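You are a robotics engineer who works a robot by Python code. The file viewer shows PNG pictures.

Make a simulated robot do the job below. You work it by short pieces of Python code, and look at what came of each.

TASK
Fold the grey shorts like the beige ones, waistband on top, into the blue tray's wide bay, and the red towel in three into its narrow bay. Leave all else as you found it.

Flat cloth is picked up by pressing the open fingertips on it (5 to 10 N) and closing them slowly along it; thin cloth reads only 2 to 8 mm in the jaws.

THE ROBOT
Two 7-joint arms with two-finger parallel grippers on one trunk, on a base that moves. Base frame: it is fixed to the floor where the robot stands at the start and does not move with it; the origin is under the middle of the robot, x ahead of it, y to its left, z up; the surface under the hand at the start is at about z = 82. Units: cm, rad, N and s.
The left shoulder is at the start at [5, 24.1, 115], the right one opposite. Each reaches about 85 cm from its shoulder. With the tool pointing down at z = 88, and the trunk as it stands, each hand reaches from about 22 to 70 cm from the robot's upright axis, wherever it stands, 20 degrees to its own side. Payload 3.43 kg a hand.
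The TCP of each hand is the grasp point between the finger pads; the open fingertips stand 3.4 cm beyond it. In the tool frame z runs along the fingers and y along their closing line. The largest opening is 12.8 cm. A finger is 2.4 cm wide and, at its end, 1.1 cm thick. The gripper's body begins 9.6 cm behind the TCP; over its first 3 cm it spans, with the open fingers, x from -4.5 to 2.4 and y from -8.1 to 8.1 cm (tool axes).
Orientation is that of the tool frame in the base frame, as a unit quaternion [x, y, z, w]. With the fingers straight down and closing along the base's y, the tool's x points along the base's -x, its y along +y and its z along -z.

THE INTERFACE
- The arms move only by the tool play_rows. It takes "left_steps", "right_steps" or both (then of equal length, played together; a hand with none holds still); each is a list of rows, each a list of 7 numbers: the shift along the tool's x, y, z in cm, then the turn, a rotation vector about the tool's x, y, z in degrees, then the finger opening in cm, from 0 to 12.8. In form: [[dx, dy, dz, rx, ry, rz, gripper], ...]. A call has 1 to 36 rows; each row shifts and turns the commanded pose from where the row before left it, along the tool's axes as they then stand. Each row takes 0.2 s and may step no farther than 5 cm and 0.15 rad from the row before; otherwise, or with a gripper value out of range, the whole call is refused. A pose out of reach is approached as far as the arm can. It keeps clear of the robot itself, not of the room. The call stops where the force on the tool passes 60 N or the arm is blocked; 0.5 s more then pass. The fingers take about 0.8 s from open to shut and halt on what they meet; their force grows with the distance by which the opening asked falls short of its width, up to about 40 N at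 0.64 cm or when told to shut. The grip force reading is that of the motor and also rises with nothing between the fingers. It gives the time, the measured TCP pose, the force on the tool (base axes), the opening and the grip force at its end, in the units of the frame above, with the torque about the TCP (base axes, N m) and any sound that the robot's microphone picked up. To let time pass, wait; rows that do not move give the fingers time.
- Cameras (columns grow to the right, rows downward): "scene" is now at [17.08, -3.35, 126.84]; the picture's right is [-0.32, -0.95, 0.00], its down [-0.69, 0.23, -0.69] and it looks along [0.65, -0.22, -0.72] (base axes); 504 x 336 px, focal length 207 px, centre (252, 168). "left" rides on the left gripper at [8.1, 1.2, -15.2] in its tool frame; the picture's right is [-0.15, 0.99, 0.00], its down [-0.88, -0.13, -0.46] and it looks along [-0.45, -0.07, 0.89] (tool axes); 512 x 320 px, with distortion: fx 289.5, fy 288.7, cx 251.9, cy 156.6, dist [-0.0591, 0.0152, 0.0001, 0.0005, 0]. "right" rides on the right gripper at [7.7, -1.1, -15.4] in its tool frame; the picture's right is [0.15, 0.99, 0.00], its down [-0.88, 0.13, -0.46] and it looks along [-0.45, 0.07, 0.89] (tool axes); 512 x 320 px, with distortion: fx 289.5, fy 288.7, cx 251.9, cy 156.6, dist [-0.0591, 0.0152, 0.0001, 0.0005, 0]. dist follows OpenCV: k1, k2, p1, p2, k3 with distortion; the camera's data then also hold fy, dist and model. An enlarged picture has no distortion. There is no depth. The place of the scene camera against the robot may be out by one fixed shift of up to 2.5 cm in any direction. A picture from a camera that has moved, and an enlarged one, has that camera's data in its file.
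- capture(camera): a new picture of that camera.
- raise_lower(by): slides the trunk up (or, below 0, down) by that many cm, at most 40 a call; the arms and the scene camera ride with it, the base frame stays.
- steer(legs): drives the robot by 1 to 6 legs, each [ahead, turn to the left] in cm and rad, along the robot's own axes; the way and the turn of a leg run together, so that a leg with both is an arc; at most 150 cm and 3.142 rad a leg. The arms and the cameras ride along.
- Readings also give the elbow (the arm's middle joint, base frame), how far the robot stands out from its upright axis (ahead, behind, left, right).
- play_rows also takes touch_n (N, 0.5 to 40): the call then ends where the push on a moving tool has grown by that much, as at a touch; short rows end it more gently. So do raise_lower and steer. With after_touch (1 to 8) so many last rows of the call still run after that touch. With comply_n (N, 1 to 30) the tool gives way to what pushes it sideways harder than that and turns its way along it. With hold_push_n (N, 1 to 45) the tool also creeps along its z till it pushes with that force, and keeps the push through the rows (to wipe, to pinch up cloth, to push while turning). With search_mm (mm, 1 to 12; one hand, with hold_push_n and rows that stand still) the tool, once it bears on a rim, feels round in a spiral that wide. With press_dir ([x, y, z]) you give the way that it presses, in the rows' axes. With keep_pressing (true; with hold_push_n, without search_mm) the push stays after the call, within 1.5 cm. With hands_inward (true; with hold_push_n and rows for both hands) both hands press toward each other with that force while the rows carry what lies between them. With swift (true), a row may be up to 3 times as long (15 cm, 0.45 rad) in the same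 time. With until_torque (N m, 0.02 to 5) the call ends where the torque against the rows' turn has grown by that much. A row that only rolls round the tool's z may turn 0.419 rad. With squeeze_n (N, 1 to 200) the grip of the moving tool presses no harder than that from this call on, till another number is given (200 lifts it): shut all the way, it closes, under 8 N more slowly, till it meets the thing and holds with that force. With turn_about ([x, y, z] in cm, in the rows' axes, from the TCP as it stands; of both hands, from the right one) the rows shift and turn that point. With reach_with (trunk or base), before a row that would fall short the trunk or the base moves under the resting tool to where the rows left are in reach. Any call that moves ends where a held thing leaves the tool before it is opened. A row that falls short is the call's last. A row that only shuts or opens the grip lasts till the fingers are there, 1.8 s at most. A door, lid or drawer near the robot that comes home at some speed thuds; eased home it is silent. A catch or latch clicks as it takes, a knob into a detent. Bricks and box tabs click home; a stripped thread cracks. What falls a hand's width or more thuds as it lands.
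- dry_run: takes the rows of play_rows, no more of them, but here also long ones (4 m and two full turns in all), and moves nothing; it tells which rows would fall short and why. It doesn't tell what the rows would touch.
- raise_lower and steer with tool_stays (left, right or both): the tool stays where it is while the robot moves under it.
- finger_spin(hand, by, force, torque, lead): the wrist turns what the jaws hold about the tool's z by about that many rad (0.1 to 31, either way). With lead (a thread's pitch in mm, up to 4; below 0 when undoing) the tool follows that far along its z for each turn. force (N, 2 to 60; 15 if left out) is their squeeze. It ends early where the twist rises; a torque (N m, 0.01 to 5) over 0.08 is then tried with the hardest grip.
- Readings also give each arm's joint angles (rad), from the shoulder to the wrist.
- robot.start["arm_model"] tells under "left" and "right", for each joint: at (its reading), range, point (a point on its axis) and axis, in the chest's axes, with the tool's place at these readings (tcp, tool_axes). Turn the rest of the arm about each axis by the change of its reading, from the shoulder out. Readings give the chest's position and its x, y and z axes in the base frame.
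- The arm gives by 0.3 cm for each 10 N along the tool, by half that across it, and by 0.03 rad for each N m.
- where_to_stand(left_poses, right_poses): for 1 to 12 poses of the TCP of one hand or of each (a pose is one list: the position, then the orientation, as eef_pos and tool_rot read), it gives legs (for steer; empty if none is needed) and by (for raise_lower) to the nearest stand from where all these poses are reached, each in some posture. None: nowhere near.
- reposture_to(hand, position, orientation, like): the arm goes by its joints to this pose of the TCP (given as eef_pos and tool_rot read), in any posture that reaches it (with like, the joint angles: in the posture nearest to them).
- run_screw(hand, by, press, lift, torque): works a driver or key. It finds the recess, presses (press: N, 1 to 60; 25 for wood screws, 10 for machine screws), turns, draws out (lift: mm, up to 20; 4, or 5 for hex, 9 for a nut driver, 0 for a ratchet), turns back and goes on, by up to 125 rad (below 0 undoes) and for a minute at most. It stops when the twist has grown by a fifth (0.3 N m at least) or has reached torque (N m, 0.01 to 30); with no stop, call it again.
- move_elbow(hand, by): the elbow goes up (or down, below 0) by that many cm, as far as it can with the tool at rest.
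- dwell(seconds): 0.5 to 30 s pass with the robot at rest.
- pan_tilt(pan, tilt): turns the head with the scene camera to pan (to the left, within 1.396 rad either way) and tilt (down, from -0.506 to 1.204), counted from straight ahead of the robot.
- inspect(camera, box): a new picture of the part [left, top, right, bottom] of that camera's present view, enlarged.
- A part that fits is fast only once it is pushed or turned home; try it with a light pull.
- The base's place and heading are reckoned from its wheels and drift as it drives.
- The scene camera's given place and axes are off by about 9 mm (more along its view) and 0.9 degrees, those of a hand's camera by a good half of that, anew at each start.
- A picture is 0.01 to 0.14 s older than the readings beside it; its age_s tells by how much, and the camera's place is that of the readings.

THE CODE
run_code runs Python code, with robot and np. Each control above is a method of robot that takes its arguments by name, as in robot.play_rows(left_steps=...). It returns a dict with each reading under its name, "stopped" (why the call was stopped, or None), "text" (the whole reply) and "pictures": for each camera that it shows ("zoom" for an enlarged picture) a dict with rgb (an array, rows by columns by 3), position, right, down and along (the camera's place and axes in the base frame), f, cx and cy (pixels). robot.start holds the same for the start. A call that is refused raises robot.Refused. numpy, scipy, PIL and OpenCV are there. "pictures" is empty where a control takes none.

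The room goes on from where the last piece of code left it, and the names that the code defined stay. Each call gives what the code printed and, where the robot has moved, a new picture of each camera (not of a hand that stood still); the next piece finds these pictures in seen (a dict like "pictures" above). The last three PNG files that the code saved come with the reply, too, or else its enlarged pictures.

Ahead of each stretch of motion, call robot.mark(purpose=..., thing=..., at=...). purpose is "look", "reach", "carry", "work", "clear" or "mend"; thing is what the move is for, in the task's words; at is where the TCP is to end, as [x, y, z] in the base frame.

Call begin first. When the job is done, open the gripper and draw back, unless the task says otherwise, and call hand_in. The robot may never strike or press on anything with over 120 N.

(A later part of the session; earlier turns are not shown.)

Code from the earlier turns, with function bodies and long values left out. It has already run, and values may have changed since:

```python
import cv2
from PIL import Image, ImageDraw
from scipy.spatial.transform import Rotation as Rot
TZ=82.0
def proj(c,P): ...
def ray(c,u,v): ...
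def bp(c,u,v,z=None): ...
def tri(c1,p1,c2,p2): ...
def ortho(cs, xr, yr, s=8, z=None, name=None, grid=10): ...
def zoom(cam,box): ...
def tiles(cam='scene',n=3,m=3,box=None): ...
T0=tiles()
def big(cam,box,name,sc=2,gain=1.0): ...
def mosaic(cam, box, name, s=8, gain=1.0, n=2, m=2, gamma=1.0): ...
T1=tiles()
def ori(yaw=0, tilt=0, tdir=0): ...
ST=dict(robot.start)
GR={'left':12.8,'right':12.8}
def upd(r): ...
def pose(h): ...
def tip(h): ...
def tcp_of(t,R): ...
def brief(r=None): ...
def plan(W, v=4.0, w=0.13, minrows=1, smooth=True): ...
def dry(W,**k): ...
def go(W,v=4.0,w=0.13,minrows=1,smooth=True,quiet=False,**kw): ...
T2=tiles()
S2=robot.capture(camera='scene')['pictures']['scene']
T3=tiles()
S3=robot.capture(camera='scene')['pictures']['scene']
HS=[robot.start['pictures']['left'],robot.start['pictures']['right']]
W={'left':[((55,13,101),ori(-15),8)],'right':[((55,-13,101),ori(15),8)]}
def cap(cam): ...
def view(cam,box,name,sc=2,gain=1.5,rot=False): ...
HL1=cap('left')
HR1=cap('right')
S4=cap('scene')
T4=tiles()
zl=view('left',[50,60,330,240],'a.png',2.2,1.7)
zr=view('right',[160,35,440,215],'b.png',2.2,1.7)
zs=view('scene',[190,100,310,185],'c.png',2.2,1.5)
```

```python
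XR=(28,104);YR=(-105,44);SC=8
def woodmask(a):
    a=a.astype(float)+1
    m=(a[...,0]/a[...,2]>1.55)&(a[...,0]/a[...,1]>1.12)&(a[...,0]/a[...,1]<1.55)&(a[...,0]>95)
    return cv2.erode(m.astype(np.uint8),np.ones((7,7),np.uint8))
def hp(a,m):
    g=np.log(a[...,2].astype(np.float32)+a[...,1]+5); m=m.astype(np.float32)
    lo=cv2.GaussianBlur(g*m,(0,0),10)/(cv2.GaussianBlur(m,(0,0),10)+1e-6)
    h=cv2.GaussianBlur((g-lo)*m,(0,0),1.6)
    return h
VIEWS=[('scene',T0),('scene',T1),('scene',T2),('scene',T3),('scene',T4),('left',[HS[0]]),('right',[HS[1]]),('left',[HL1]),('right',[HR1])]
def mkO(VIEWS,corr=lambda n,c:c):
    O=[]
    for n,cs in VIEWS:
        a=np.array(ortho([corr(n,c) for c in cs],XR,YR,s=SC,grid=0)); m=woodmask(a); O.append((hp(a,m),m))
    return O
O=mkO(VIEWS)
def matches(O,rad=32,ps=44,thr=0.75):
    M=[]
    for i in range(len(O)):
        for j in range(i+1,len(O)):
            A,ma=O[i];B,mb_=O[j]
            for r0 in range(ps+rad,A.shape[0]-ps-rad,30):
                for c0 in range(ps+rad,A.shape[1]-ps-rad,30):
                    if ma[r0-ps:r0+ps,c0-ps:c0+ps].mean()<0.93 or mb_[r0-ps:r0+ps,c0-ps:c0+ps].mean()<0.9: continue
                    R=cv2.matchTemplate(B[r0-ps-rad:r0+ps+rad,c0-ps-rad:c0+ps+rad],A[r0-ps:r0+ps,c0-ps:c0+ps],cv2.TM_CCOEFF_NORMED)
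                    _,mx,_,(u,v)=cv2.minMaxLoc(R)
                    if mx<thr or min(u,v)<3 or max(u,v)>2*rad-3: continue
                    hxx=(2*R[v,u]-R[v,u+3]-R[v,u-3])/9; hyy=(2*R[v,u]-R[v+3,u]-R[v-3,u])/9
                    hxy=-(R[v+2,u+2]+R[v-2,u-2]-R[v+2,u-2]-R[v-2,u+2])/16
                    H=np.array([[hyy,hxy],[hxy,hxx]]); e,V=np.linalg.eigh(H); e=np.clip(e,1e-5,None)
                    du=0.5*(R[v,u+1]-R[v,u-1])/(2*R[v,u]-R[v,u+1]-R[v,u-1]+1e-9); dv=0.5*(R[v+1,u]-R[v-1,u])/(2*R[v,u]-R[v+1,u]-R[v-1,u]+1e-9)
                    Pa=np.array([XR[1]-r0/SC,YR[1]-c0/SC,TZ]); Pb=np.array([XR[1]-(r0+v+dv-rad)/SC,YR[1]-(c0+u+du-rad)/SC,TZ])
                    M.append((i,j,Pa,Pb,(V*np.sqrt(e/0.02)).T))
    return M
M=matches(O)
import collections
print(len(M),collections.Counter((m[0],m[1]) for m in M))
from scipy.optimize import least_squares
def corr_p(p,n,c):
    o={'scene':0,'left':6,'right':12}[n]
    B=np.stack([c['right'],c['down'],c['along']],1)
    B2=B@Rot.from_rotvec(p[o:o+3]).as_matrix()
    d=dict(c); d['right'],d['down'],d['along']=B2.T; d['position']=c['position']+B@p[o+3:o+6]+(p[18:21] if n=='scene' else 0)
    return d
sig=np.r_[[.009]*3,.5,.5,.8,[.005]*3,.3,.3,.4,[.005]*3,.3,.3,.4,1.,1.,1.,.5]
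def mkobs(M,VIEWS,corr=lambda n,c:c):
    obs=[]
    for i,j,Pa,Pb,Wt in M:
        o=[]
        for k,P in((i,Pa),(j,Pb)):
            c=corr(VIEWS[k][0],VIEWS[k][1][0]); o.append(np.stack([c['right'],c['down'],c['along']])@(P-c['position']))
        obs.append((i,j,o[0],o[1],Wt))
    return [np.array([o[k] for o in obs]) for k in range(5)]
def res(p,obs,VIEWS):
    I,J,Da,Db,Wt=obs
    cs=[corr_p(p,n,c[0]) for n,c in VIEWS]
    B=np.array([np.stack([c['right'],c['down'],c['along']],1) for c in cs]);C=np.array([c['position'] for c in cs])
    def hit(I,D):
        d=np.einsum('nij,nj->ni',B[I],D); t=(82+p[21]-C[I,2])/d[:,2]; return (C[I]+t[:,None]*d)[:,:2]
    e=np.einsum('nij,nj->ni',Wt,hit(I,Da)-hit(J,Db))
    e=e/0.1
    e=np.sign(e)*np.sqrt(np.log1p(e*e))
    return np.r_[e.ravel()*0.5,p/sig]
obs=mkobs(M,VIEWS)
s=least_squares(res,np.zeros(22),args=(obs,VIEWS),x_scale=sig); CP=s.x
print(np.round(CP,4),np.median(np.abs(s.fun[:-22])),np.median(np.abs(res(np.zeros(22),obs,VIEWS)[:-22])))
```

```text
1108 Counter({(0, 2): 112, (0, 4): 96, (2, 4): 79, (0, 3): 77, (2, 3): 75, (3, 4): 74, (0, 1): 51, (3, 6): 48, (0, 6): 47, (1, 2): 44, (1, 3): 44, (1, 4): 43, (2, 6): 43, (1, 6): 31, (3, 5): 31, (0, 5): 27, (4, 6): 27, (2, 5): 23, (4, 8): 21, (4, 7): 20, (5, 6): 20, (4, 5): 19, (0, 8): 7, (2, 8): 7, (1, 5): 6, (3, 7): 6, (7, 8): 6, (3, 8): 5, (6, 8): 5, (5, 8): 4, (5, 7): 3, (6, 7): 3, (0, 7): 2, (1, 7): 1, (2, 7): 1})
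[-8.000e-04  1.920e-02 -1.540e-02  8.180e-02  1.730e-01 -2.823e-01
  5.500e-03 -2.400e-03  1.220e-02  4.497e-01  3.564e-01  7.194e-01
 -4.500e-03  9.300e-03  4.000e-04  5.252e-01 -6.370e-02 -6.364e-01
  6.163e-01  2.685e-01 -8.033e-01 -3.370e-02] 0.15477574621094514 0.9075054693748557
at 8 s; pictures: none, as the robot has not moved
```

```python
def C(n,c): return corr_p(CP,n,c)
O=mkO(VIEWS,C); M=matches(O,rad=12,ps=36,thr=0.8); obs=mkobs(M,VIEWS,C)
s=least_squares(res,CP,args=(obs,VIEWS),x_scale=sig); CP=s.x
print(len(M),np.round(CP,4),np.median(np.abs(s.fun[:-22])))
cov=np.linalg.inv(s.jac.T@s.jac); print(np.round(np.sqrt(np.diag(cov)),4))
ortho([C('scene',c) for c in T1+T4],(20,110),(-110,50),s=7,name='a.png')
cl,cr,cs_=C('left',zl),C('right',zr),C('scene',zs)
def tri3(*a):
    A=np.zeros((3,3));b=np.zeros(3);L=[]
    for c,p in a:
        d=ray(c,*p);Mx=np.eye(3)-np.outer(d,d);A+=Mx;b+=Mx@c['position'];L.append((Mx,c['position']))
    P=np.linalg.solve(A,b); return P.round(1),[round(float(np.linalg.norm(Mx@(P-o))),2) for Mx,o in L]
print('corner2',tri3((cl,(156,156)),(cr,(574,58)),(cs_,(802,656))))
print('corner3',tri3((cl,(603,97)),(cr,(863,341)),(cs_,(318,541))))
print('top hem r',tri3((cl,(135,258)),(cr,(432,100)),(cs_,(905,582))))
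print('beak',tri3((cl,(622,265)),(cr,(918,533)),(cs_,(293,266))))
print('far small corner',tri3((cl,(733,536)),(cr,(562,673))), bp(cl,733,536),bp(cr,562,673))
# fingertip check
im=Image.fromarray(S4['rgb']).resize((1512,1008),Image.LANCZOS);d=ImageDraw.Draw(im)
for h in('left','right'):
    p,R=pose(h)
    for sy in(-1,1):
        for yy in (4,5.1):
            for xx in(-1.2,1.2):
                u,v=proj(C('scene',S4),p+R.apply([xx,sy*yy,3.4]))*3; d.ellipse([u-2,v-2,u+2,v+2],fill='lime')
im.crop((400,150,1100,400)).resize((1400,500)).save('b.png')
```

```text
1614 [-6.000e-04  1.920e-02 -1.560e-02  5.090e-02  1.388e-01 -2.900e-01
  8.100e-03 -1.500e-03  1.240e-02  4.002e-01  6.347e-01  8.926e-01
 -4.400e-03  1.020e-02  1.000e-04  4.501e-01  1.045e-01 -4.872e-01
  7.926e-01  1.942e-01 -9.090e-01 -1.109e-01] 0.080951346604626
[0.0004 0.0003 0.0004 0.0208 0.0352 0.0183 0.0024 0.0016 0.0006 0.0926
 0.1728 0.2235 0.0019 0.0012 0.0005 0.0764 0.1689 0.2226 0.1504 0.0456
 0.2348 0.2354]
corner2 (array([48.6, -7.7, 82.7]), [0.05, 0.04, 0.05])
corner3 (array([53.1,  6.9, 82.2]), [0.04, 0.1, 0.09])
top hem r (array([ 51.5, -11.2,  82.3]), [0.34, 0.22, 0.22])
beak (array([56.4,  7.2, 90.5]), [0.05, 0.03, 0.02])
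far small corner (array([70.4,  3.4, 82.9]), [0.01, 0.01]) [70.91466747  3.1254117  82.        ] [70.94105382  3.88835552 82.        ]
at 8 s; pictures: a.png, b.png
```

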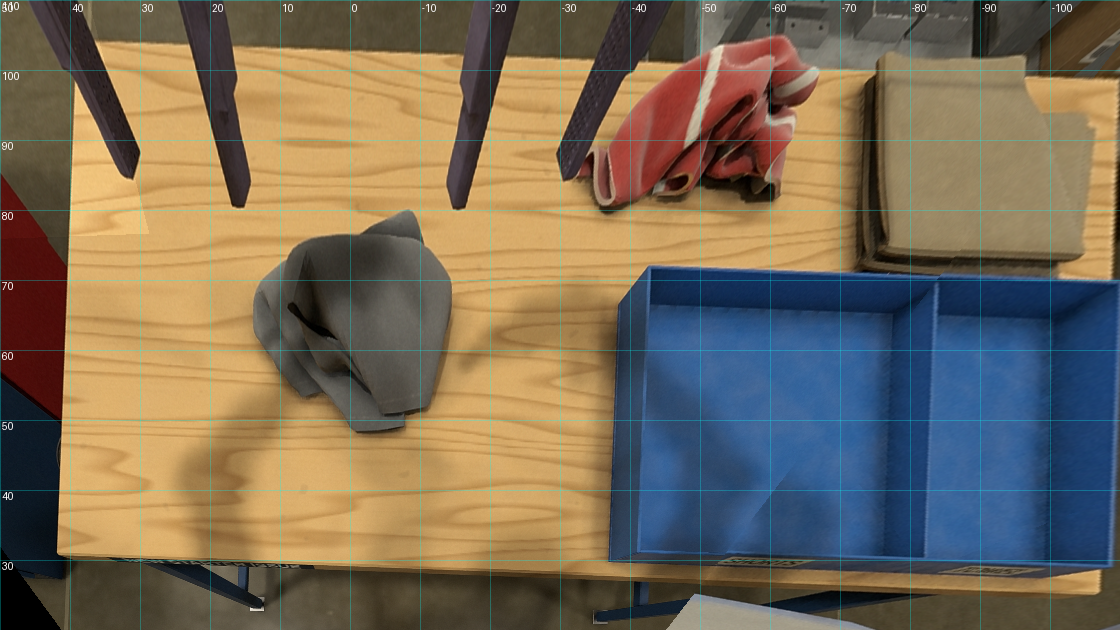

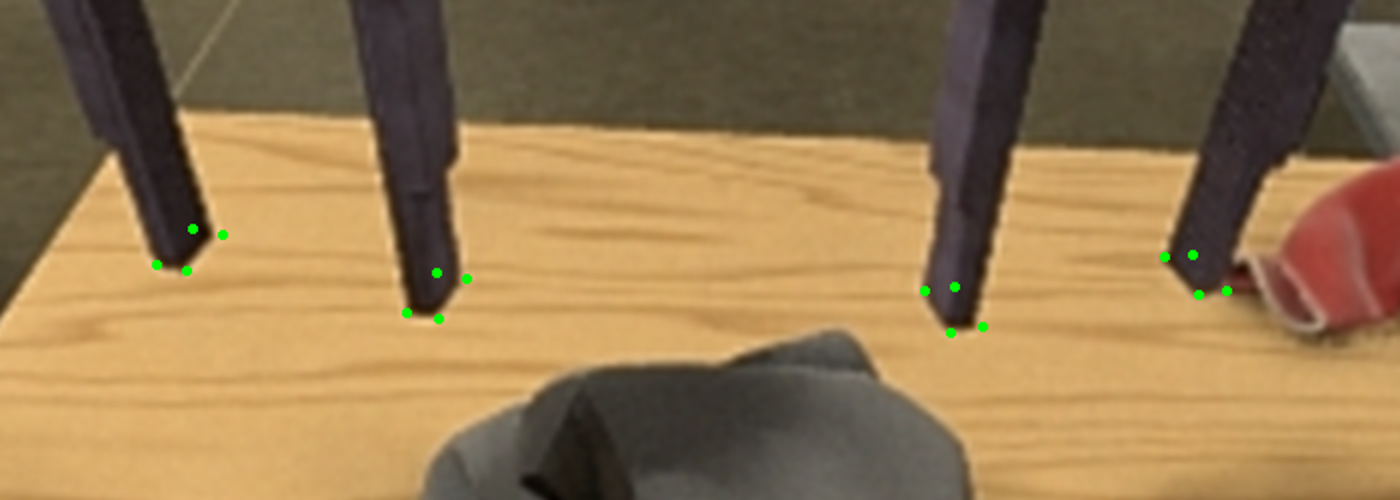

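```python
z=view('scene',[170,270,330,336],'a.png',2,1.5)
c=C('scene',S4); print(c['position'])
for p in[(190,331),(220,331),(270,331),(302,331)]:
    print([bp(c,*p,zz).round(1) for zz in(10,30,82,105)])
print(ST['stands out'])
```

```text
[ 17.40379586   0.13364749 125.12223255]
[array([17.5, 24.3, 10. ]), array([17.5, 20.1, 30. ]), array([17.5,  9.2, 82. ]), array([ 17.4,   4.4, 105. ])]
[array([17.5, 11.3, 10. ]), array([17.5,  9.3, 30. ]), array([17.4,  4.3, 82. ]), array([ 17.4,   2.1, 105. ])]
[array([ 17.5, -10.6,  10. ]), array([17.5, -8.7, 30. ]), array([17.4, -3.9, 82. ]), array([ 17.4,  -1.7, 105. ])]
[array([ 17.5, -24.7,  10. ]), array([ 17.5, -20.4,  30. ]), array([17.4, -9.2, 82. ]), array([ 17.4,  -4.2, 105. ])]
[60.0, 28.0, 40.0, 40.0]
at 8 s; pictures: a.png
```

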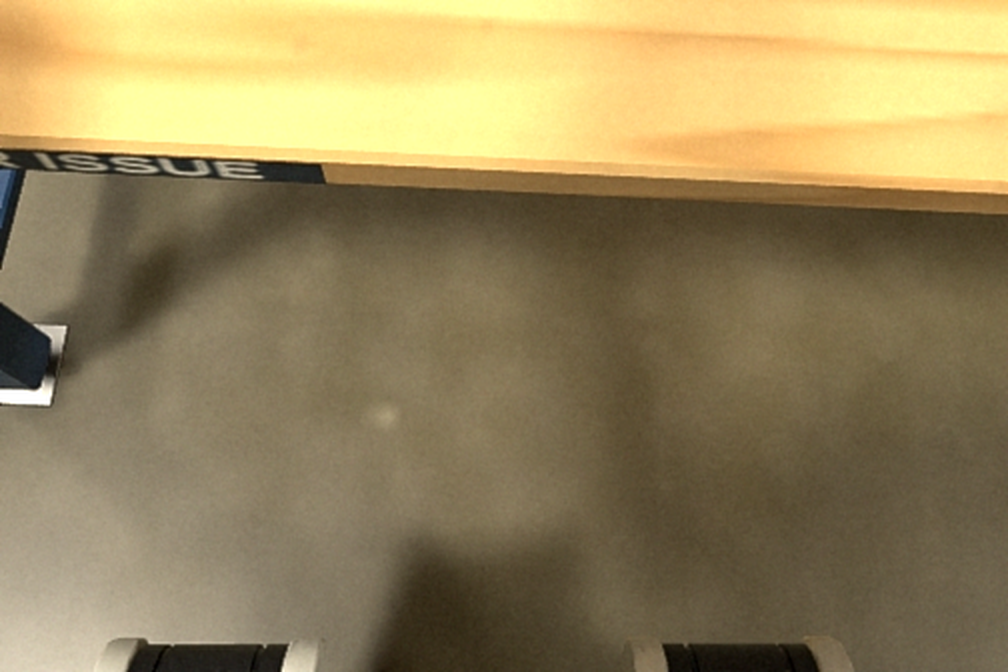

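```python
import time
def side(ims,name):
    W=sum(i.width for i in ims);H=max(i.height for i in ims);o=Image.new('RGB',(W,H));x=0
    for i in ims: o.paste(i,(x,0));x+=i.width
    o.save(name)
side([ortho(c,(44,78),(-16,18),s=16,z=82.3,grid=5) for c in(cl,cs_,cr)],'a.png')
```

```text
at 8 s; pictures: a.png
```

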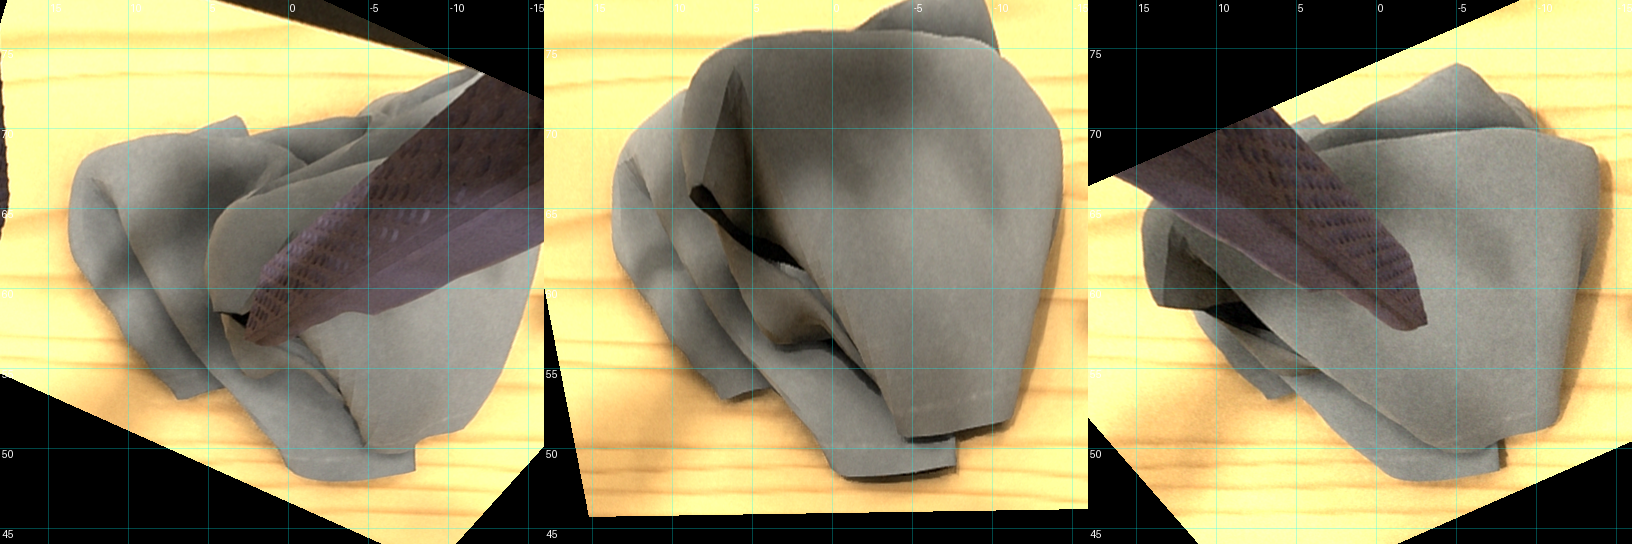

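```python
def az(a): a=np.radians(a); return np.array([np.cos(a),np.sin(a),0])
UP=np.array([0,0,1.])
RL=ori(-53,22,-53)
g1=np.array([53.1,6.9,82.4])+3.0*az(37)+1.9*az(-53)
pre=g1-RL.apply([0,0,4.0])
robot.mark(purpose='reach',thing='grey shorts, hem corner',at=tcp_of(g1,RL).tolist())
W={'left':[(g1-RL.apply([0,0,11.0]),RL,4.0),(pre,RL,4.0)]}
dry(W)
go(W,v=3)
def mark_pts(c,pts,name,sc=2,gain=1.4):
    a=np.clip(c['rgb']*gain,0,255).astype(np.uint8)
    im=Image.fromarray(a).resize((int(a.shape[1]*sc),int(a.shape[0]*sc)),Image.LANCZOS);d=ImageDraw.Draw(im)
    for P in pts:
        u,v=proj(c,np.array(P,float))*sc; d.ellipse([u-3,v-3,u+3,v+3],fill='lime')
    im.save(name)
def pads(t,R,w): return [np.array(t)+R.apply([x,s*y,0]) for x in(-1.1,1.1) for s in(-1,1) for y in(w/2,w/2+1.1)]
mark_pts(C('left',cap('left')),pads(g1,RL,4)+pads(tip('left'),RL,4),'a.png')
```

```text
8 rows: every row is in reach
t 10.1 stopped: None base [0.18, -0.18, -0.002] chest [0.0, 0.0, 115.37]
  left tip [55.8  8.3 86.1] z [ 0.23 -0.3  -0.93] y [ 0.8  0.6 -0. ] F [-1.1, -0.2, 1.3] w 4.0 gf 0.1 q [1.51, 0.61, -1.61, 1.59, 1.49, -1.1, 0.06]
  right tip [ 55.  -13.  100.9] z [-0. -0. -1.] y [-0.26  0.97 -0.  ] F [-0.5, -1.7, 0.0] w 7.96 gf 0.1 q [1.87, 0.37, -1.67, 1.19, -1.32, 1.69, -2.58]
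  > left joints allow a turn about the tool's z of: [2.967, -2.967]
at 10 s; pictures: scene, left, a.png
```

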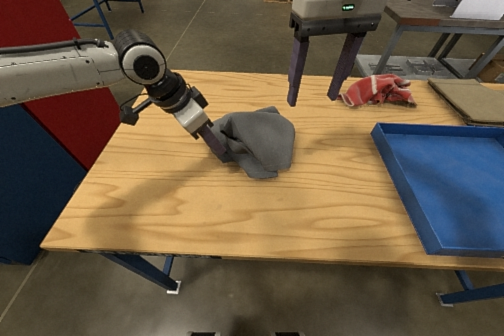

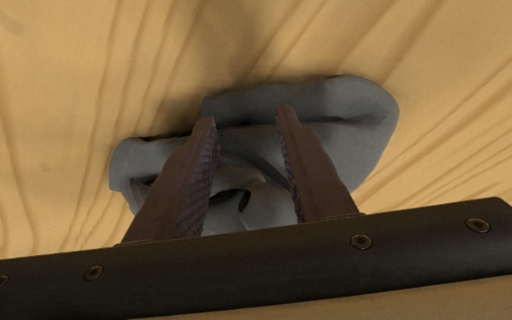

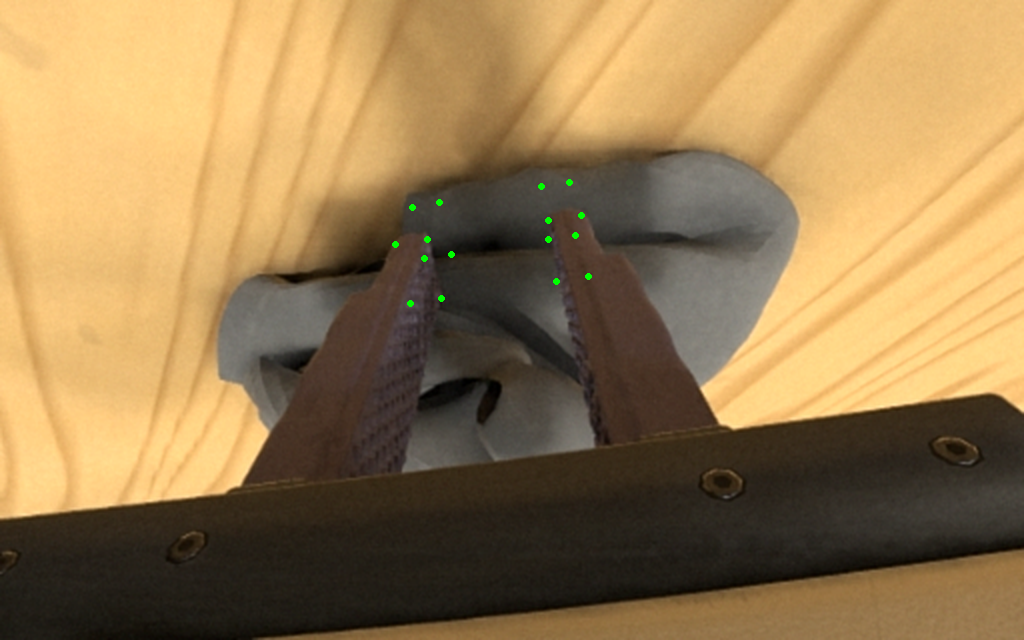

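```python
def touch(T,n=6,v=0.5):
    # T: {hand: target tip}
    return go({h:[(t,None,None)] for h,t in T.items()},v=v,touch_n=n)
def pinch(hands,n=7,rate=0.4,extra=3,**kw):
    if isinstance(hands,str): hands=[hands]
    N=int(np.ceil(max(GR[h] for h in hands)/rate))
    rows={h+'_steps':[[0,0,0,0,0,0,float(GR[h])]]*2+[[0,0,0,0,0,0,float(g)] for g in np.linspace(GR[h],0,N+1)[1:]]+[[0,0,0,0,0,0,0]]*extra for h in hands}
    pd=pose(hands[0])[1].inv().apply([0,0,-1])
    if abs(pd[2])<0.995: kw['press_dir']=[float(x) for x in pd]
    r=upd(robot.play_rows(**rows,hold_push_n=n,**kw))
    for h in hands: GR[h]=0.0
    brief(r); return r
r=touch({'left':g1+RL.apply([0,0,0.8])},6,0.6)
```

```text
t 12.6 stopped: stopped in row 8 (left hand): the force on the tool changed by as much as was asked; the commanded pose now lies on the row's line, as far along as the tool got base [0.18, -0.18, -0.002] chest [-0.02, 0.0, 115.36]
  left tip [56.7  7.2 82.7] z [ 0.23 -0.3  -0.93] y [0.8 0.6 0. ] F [-1.6, 0.9, 2.4] w 4.0 gf 0.1 q [1.44, 0.56, -1.62, 1.52, 1.45, -1.05, 0.05]
  right tip [ 54.9 -13.  101. ] z [-0. -0. -1.] y [-0.26  0.97 -0.  ] F [-1.1, -1.9, 0.0] w 7.96 gf 0.1 q [1.87, 0.37, -1.67, 1.19, -1.32, 1.69, -2.58]
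  > left joints allow a turn about the tool's z of: [2.967, -2.967]
  > stopped in row 8 (left hand): the force on the tool changed by as much as was asked; the commanded pose now lies on the row's line, as far along as the tool got
at 13 s; pictures: scene, left
```

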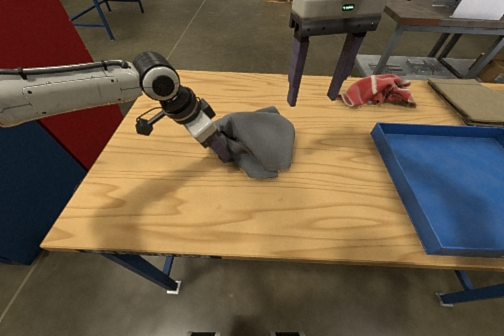

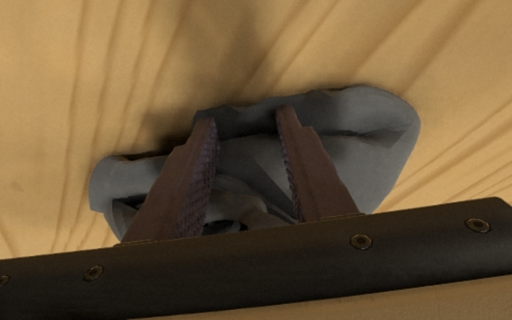

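```python
r=pinch('left',7)
z=view('left',[150,60,370,200],'a.png',2,1.8)
```

```text
t 20.9 stopped: None base [0.18, -0.18, -0.002] chest [-0.06, -0.01, 115.37]
  left tip [56.7  7.1 82.7] z [ 0.23 -0.31 -0.92] y [0.8 0.6 0. ] F [-2.0, 0.6, 7.2] w 0.28 gf 15.0 q [1.44, 0.56, -1.62, 1.52, 1.44, -1.05, 0.05]
  right tip [ 54.9 -13.  101. ] z [ 0. -0. -1.] y [-0.26  0.97 -0.  ] F [-1.2, -2.0, 0.0] w 7.96 gf 0.1 q [1.87, 0.37, -1.67, 1.19, -1.32, 1.69, -2.58]
  > left joints allow a turn about the tool's z of: [2.967, -2.967]
at 21 s; pictures: scene, left, a.png
```

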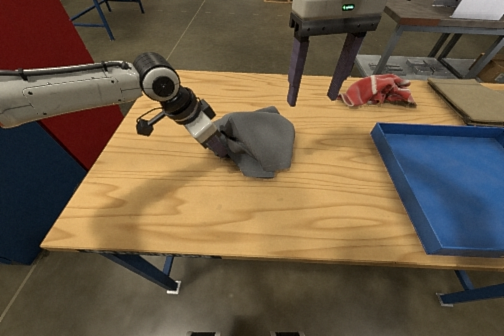

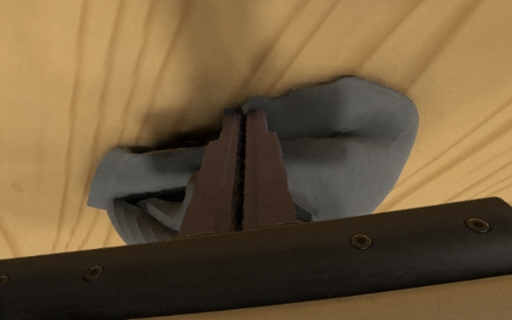

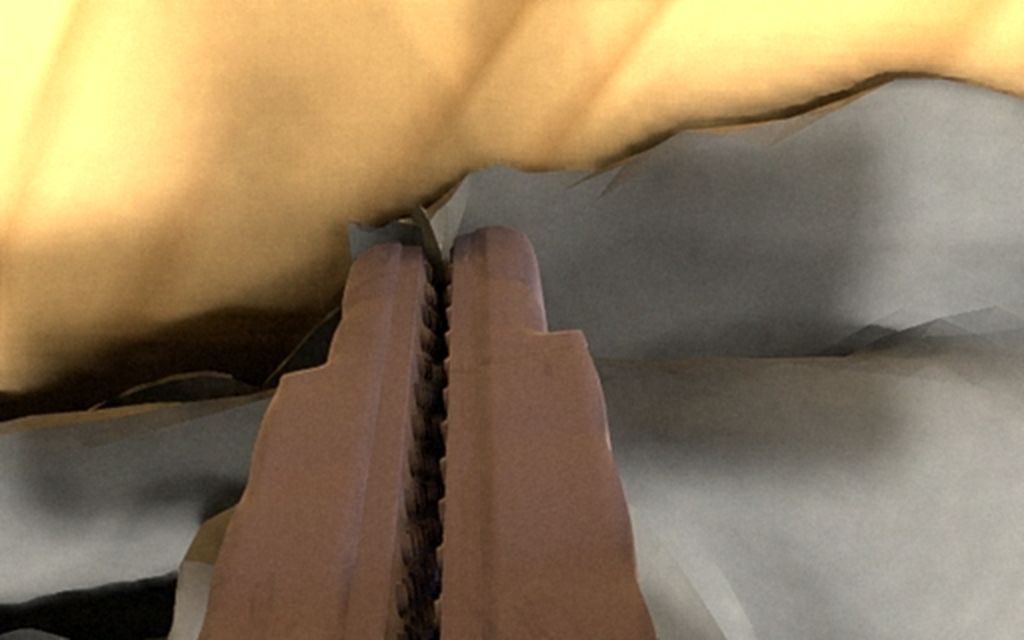

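```python
robot.mark(purpose='work',thing='grey shorts: lift to hang out',at=[52,6,128])
W={'left':[((55,9,92),ori(-53,25,-53)),((54,6,108),ori(-53,40,-53)),((54,2,126),ori(-53,55,-53))],
   'right':[((53,-20,102),None),((51,-27,103),None),((50,-30,103),ori(0),5)]}
dry(W)
go(W,v=[2,3,3])
```

```text
12 rows: every row is in reach
t 25.0 stopped: None base [0.18, -0.18, -0.002] chest [0.01, 0.01, 115.38]
  left tip [ 54.    2.1 125.7] z [ 0.49 -0.65 -0.58] y [0.8 0.6 0. ] F [-2.0, 0.1, 0.4] w 0.24 gf 12.1 q [1.92, 0.66, -1.18, 1.65, 1.74, -1.19, 0.21]
  right tip [ 50. -30. 103.] z [ 0.  0. -1.] y [-0.  1.  0.] F [-0.2, -0.7, 0.2] w 4.96 gf 0.0 q [1.96, 0.85, -1.68, 1.49, -1.33, 1.77, -2.5]
  > left joints allow a turn about the tool's z of: [3.142, -2.793]
  > right joints allow a turn about the tool's z of: [5.585, -0.524]
at 25 s; pictures: scene, right, left
```

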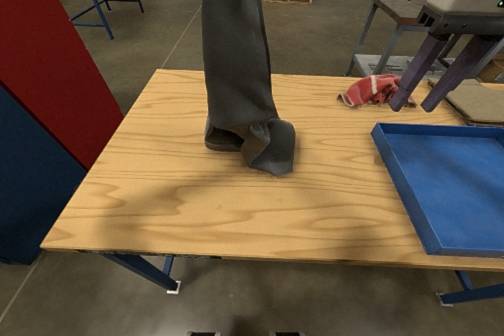

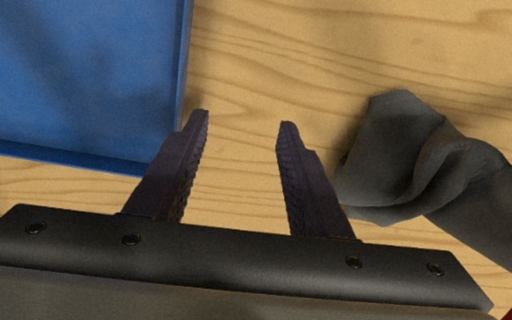

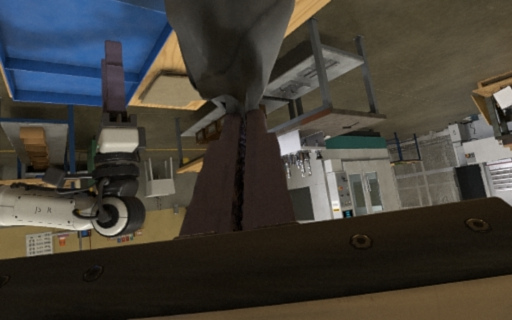

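```python
W={'left':[((55,-3,153),ori(-53,82,-53))]}
dry(W)
go(W,v=3)
r=upd(robot.pan_tilt(pan=0.0,tilt=0.45))
z=view('scene',[150,0,370,300],'a.png',2.5,1.7)
```

```text
7 rows: every row is in reach
t 32.2 stopped: None base [0.18, -0.18, -0.002] chest [0.05, 0.0, 115.35]
  left tip [ 55.1  -3.  152.9] z [ 0.59 -0.79 -0.14] y [ 0.8  0.6 -0. ] F [-2.6, 0.4, 0.8] w 0.24 gf 12.2 q [2.18, 0.37, -1.03, 1.11, 1.75, -1.03, 0.11]
  right tip [ 50.1 -30.  103. ] z [ 0.  0. -1.] y [-0.  1.  0.] F [0.4, -0.8, -0.7] w 4.96 gf 0.0 q [1.96, 0.85, -1.68, 1.48, -1.33, 1.77, -2.5]
  > left joints allow a turn about the tool's z of: [2.967, -2.967]
at 35 s; pictures: scene, left, a.png
```

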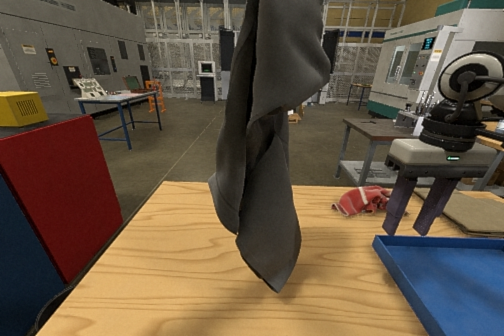

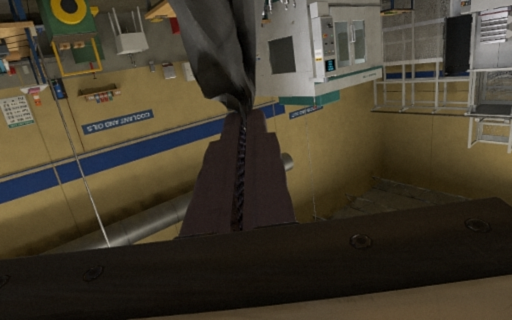

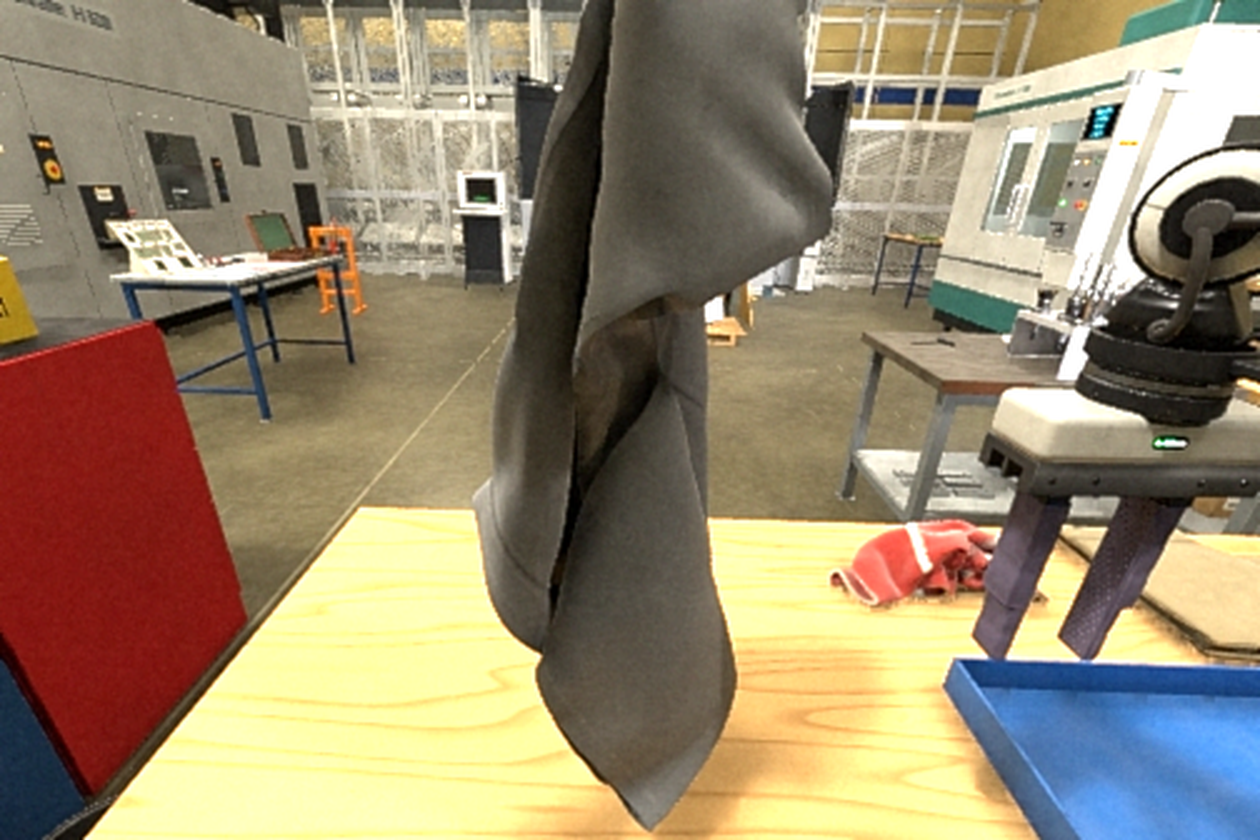

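```python
def enh(c,name,lo=10,hi=130):
    g=c['rgb'].astype(np.float32); g=cv2.bilateralFilter(g,7,10,3)
    Image.fromarray(np.clip((g-lo)/(hi-lo)*255,0,255).astype(np.uint8)).save(name)
m1=mosaic('scene',[195,0,340,150],'a.png',s=7,n=2,m=2); enh(m1,'a.png',10,110)
m2=mosaic('scene',[195,150,340,300],'b.png',s=7,n=2,m=2); enh(m2,'b.png',10,110)
hr=cap('right'); enh(view('right',[256,80,512,240],'c.png',2,1),'c.png',10,130)
```

```text
at 47 s; pictures: a.png, b.png, c.png
```

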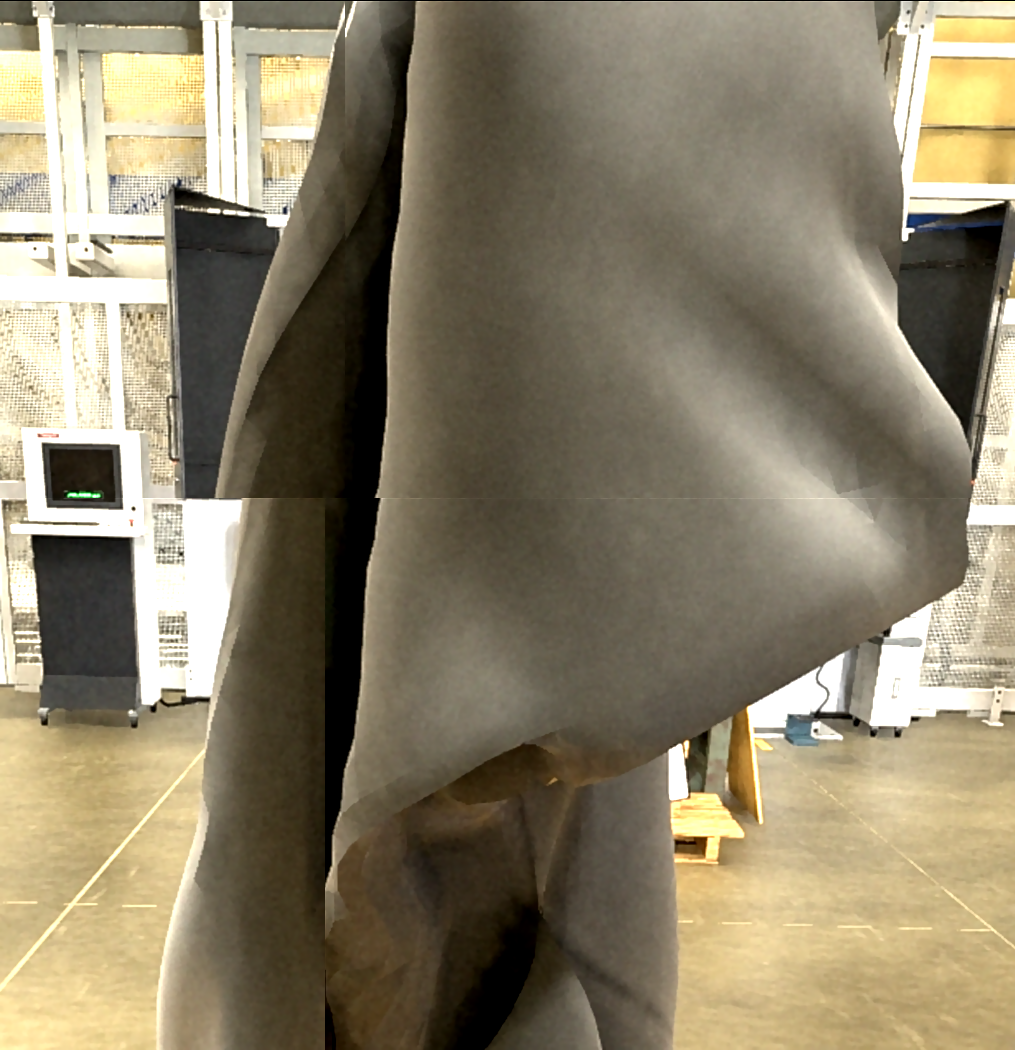

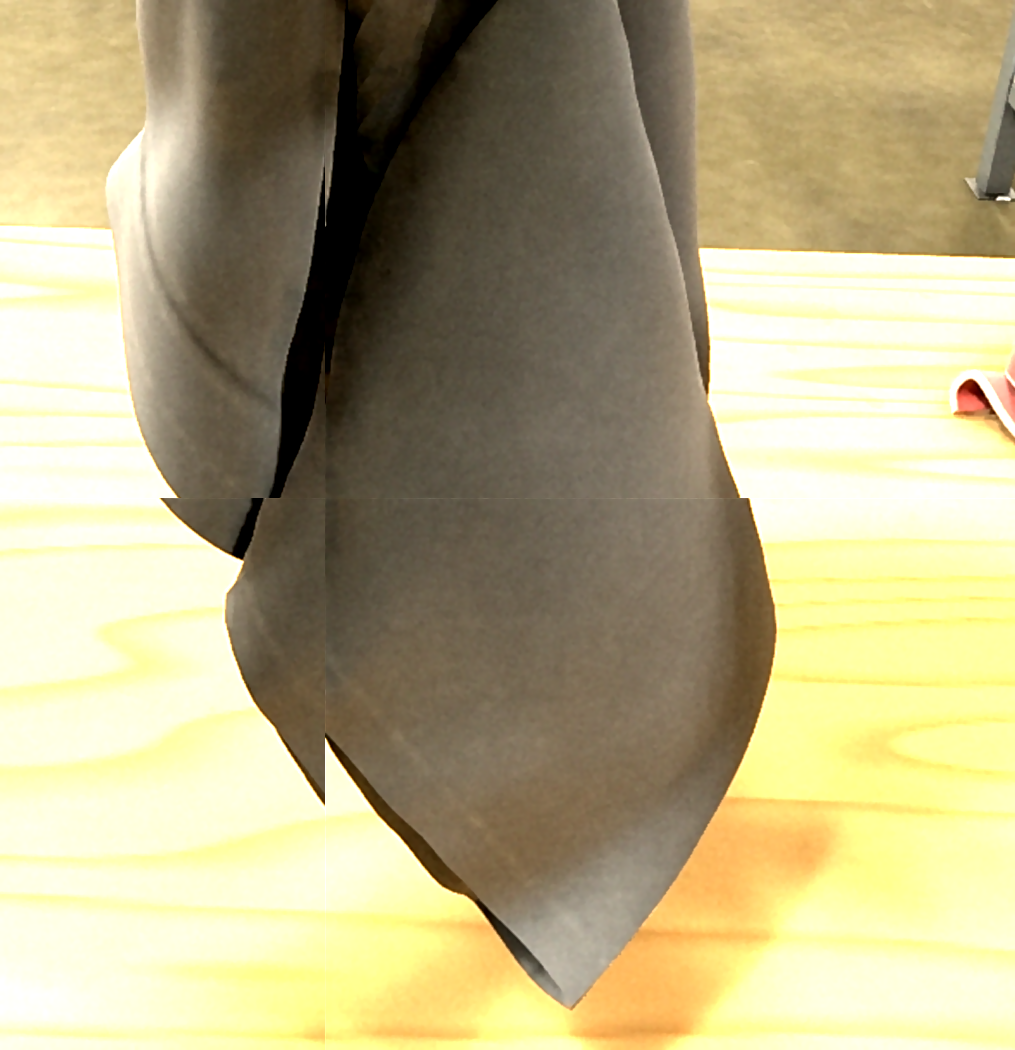

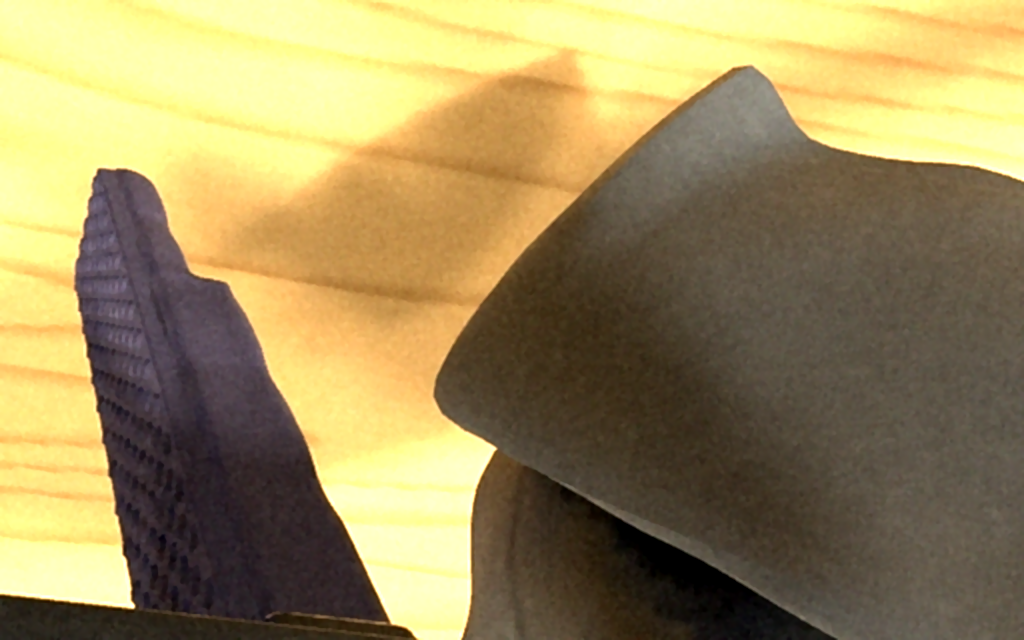

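```python
robot.mark(purpose='work',thing='grey shorts: lay out with the waistband up',at=[40,28,97])
r=upd(robot.steer(legs=[[8,0]])); brief(r)
r=upd(robot.pan_tilt(pan=0.0,tilt=0.85))
```

```text
t 49.0 stopped: None base [7.86, -0.16, -0.004] chest [7.96, -0.01, 115.35]
  left tip [ 63.1  -3.  152.9] z [ 0.59 -0.79 -0.14] y [ 0.8  0.6 -0. ] F [-1.3, 0.8, 0.9] w 0.24 gf 12.8 q [2.18, 0.37, -1.03, 1.12, 1.75, -1.03, 0.11]
  right tip [ 58.  -30.  102.9] z [ 0.  0. -1.] y [-0.  1.  0.] F [0.0, 0.2, 0.7] w 4.96 gf 0.1 q [1.96, 0.85, -1.68, 1.48, -1.33, 1.77, -2.5]
at 51 s; pictures: scene, right, left
```

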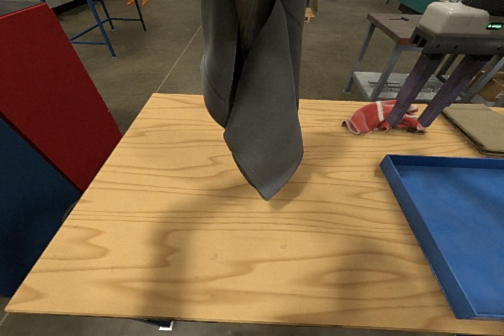

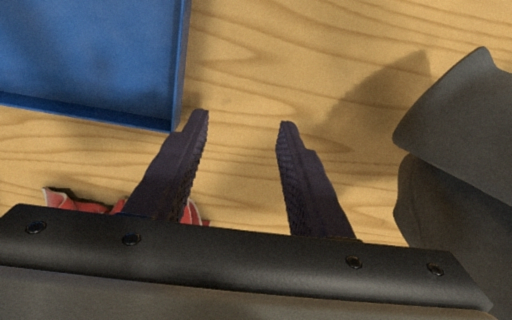

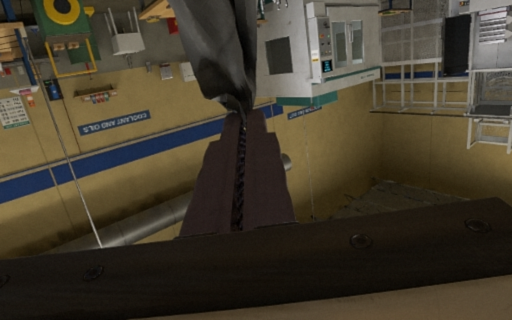

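```python
def corr_p2(p,n,c):
    d=corr_p(p,n,c)
    if n=='scene':
        Ch=np.array(ST['chest axes']); hd=np.arctan2(Ch[0][1],Ch[0][0])
        d['position']=d['position']-p[18:21]+Rot.from_euler('z',hd).apply(p[18:21])
    return d
def C(n,c): return corr_p2(CP,n,c)
def cc(n): return C(n,cap(n))
print(tri3((C('scene',seen['scene']),(268,200)),(C('right',seen['right']),(484,46))))
Wlay={'left':[((69,-11,151),ori(-45,82,-45)),((58,-3,137),ori(-50,68,-50)),((46,7,121),ori(-55,55,-55)),((38,20,106),ori(-65,45,-65)),((37,33,94),ori(-70,35,-70))]}
dry(Wlay,v=3.5)
```

```text
(array([49.3, -4.2, 89.2]), [0.03, 0.03])
28 rows: every row is in reach
at 55 s; pictures: scene
```

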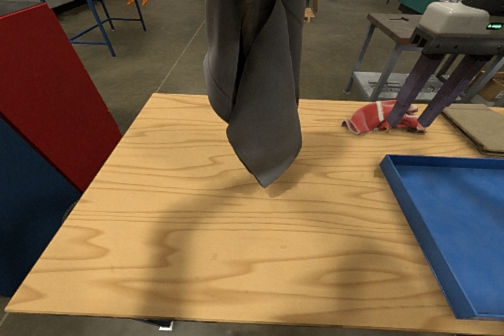

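```python
Wlay={'left':[((70,-11,143),ori(-45,78,-45)),((58,-3,131),ori(-50,66,-50)),((46,7,117),ori(-55,55,-55)),((38,20,103),ori(-65,45,-65)),((37,33,92),ori(-70,35,-70))]}
go(Wlay,v=3)
def top(name='a.png',xr=(22,100),yr=(-42,48),s=11,z=82.3,gain=1.35,box=None,n=3,m=3):
    ts=[C('scene',c) for c in tiles('scene',n,m,box)]
    for c in ts: c['rgb']=np.clip(c['rgb']*gain,0,255).astype(np.uint8)
    ortho(ts,xr,yr,s=s,z=z,name=name); return ts
ts=top()
```

```text
t 64.1 stopped: None base [7.9, -0.17, -0.004] chest [7.92, 0.0, 115.38]
  left tip [ 41.2  13.  110.3] z [ 0.39 -0.66 -0.64] y [0.87 0.5  0.  ] F [0.0, -0.5, 0.6] w 0.24 gf 11.8 q [1.77, 1.52, -1.16, 2.51, 2.05, -1.03, 0.04]
  right tip [ 57.9 -30.  103. ] z [ 0.  0. -1.] y [-0.  1.  0.] F [0.1, 1.4, 0.8] w 4.96 gf 0.1 q [1.96, 0.85, -1.68, 1.48, -1.33, 1.77, -2.5]
  > left hand out of reach, approached as far as the arm can: row 22 (row 22: joint 4 at its end (1 is at the shoulder); short by 1.1 cm and 0.0 rad)
  > left joints allow a turn about the tool's z of: [2.967, -2.967]
at 65 s; pictures: scene, left, a.png
```

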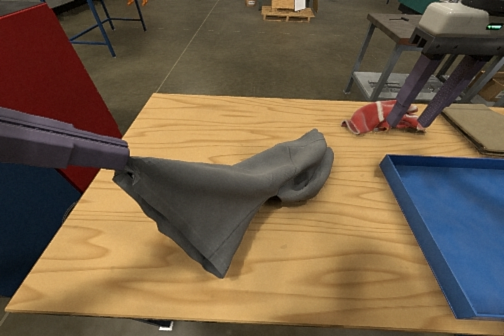

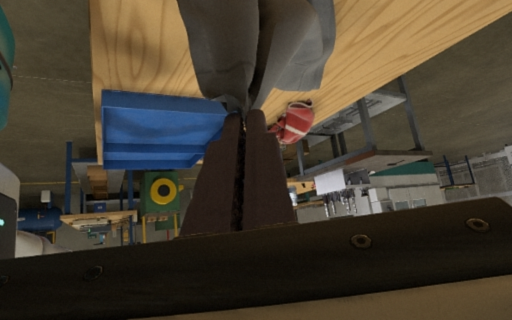

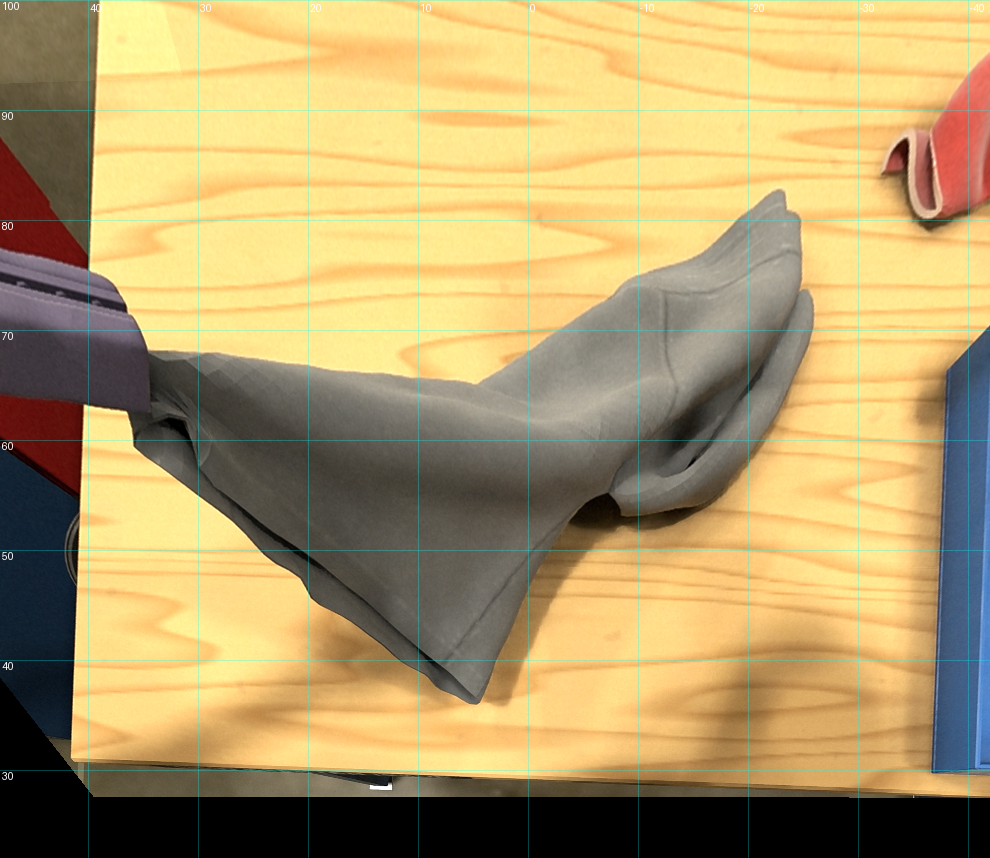

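```python
m1=mosaic('scene',[225,120,345,215],'a.png',s=9,n=2,m=2); enh(m1,'a.png',30,150)
enh(view('left',[140,0,380,150],'b.png',2,1),'b.png',10,150)
enh(view('right',[200,0,512,230],'c.png',2,1),'c.png',10,150)
```

```text
at 65 s; pictures: a.png, b.png, c.png
```

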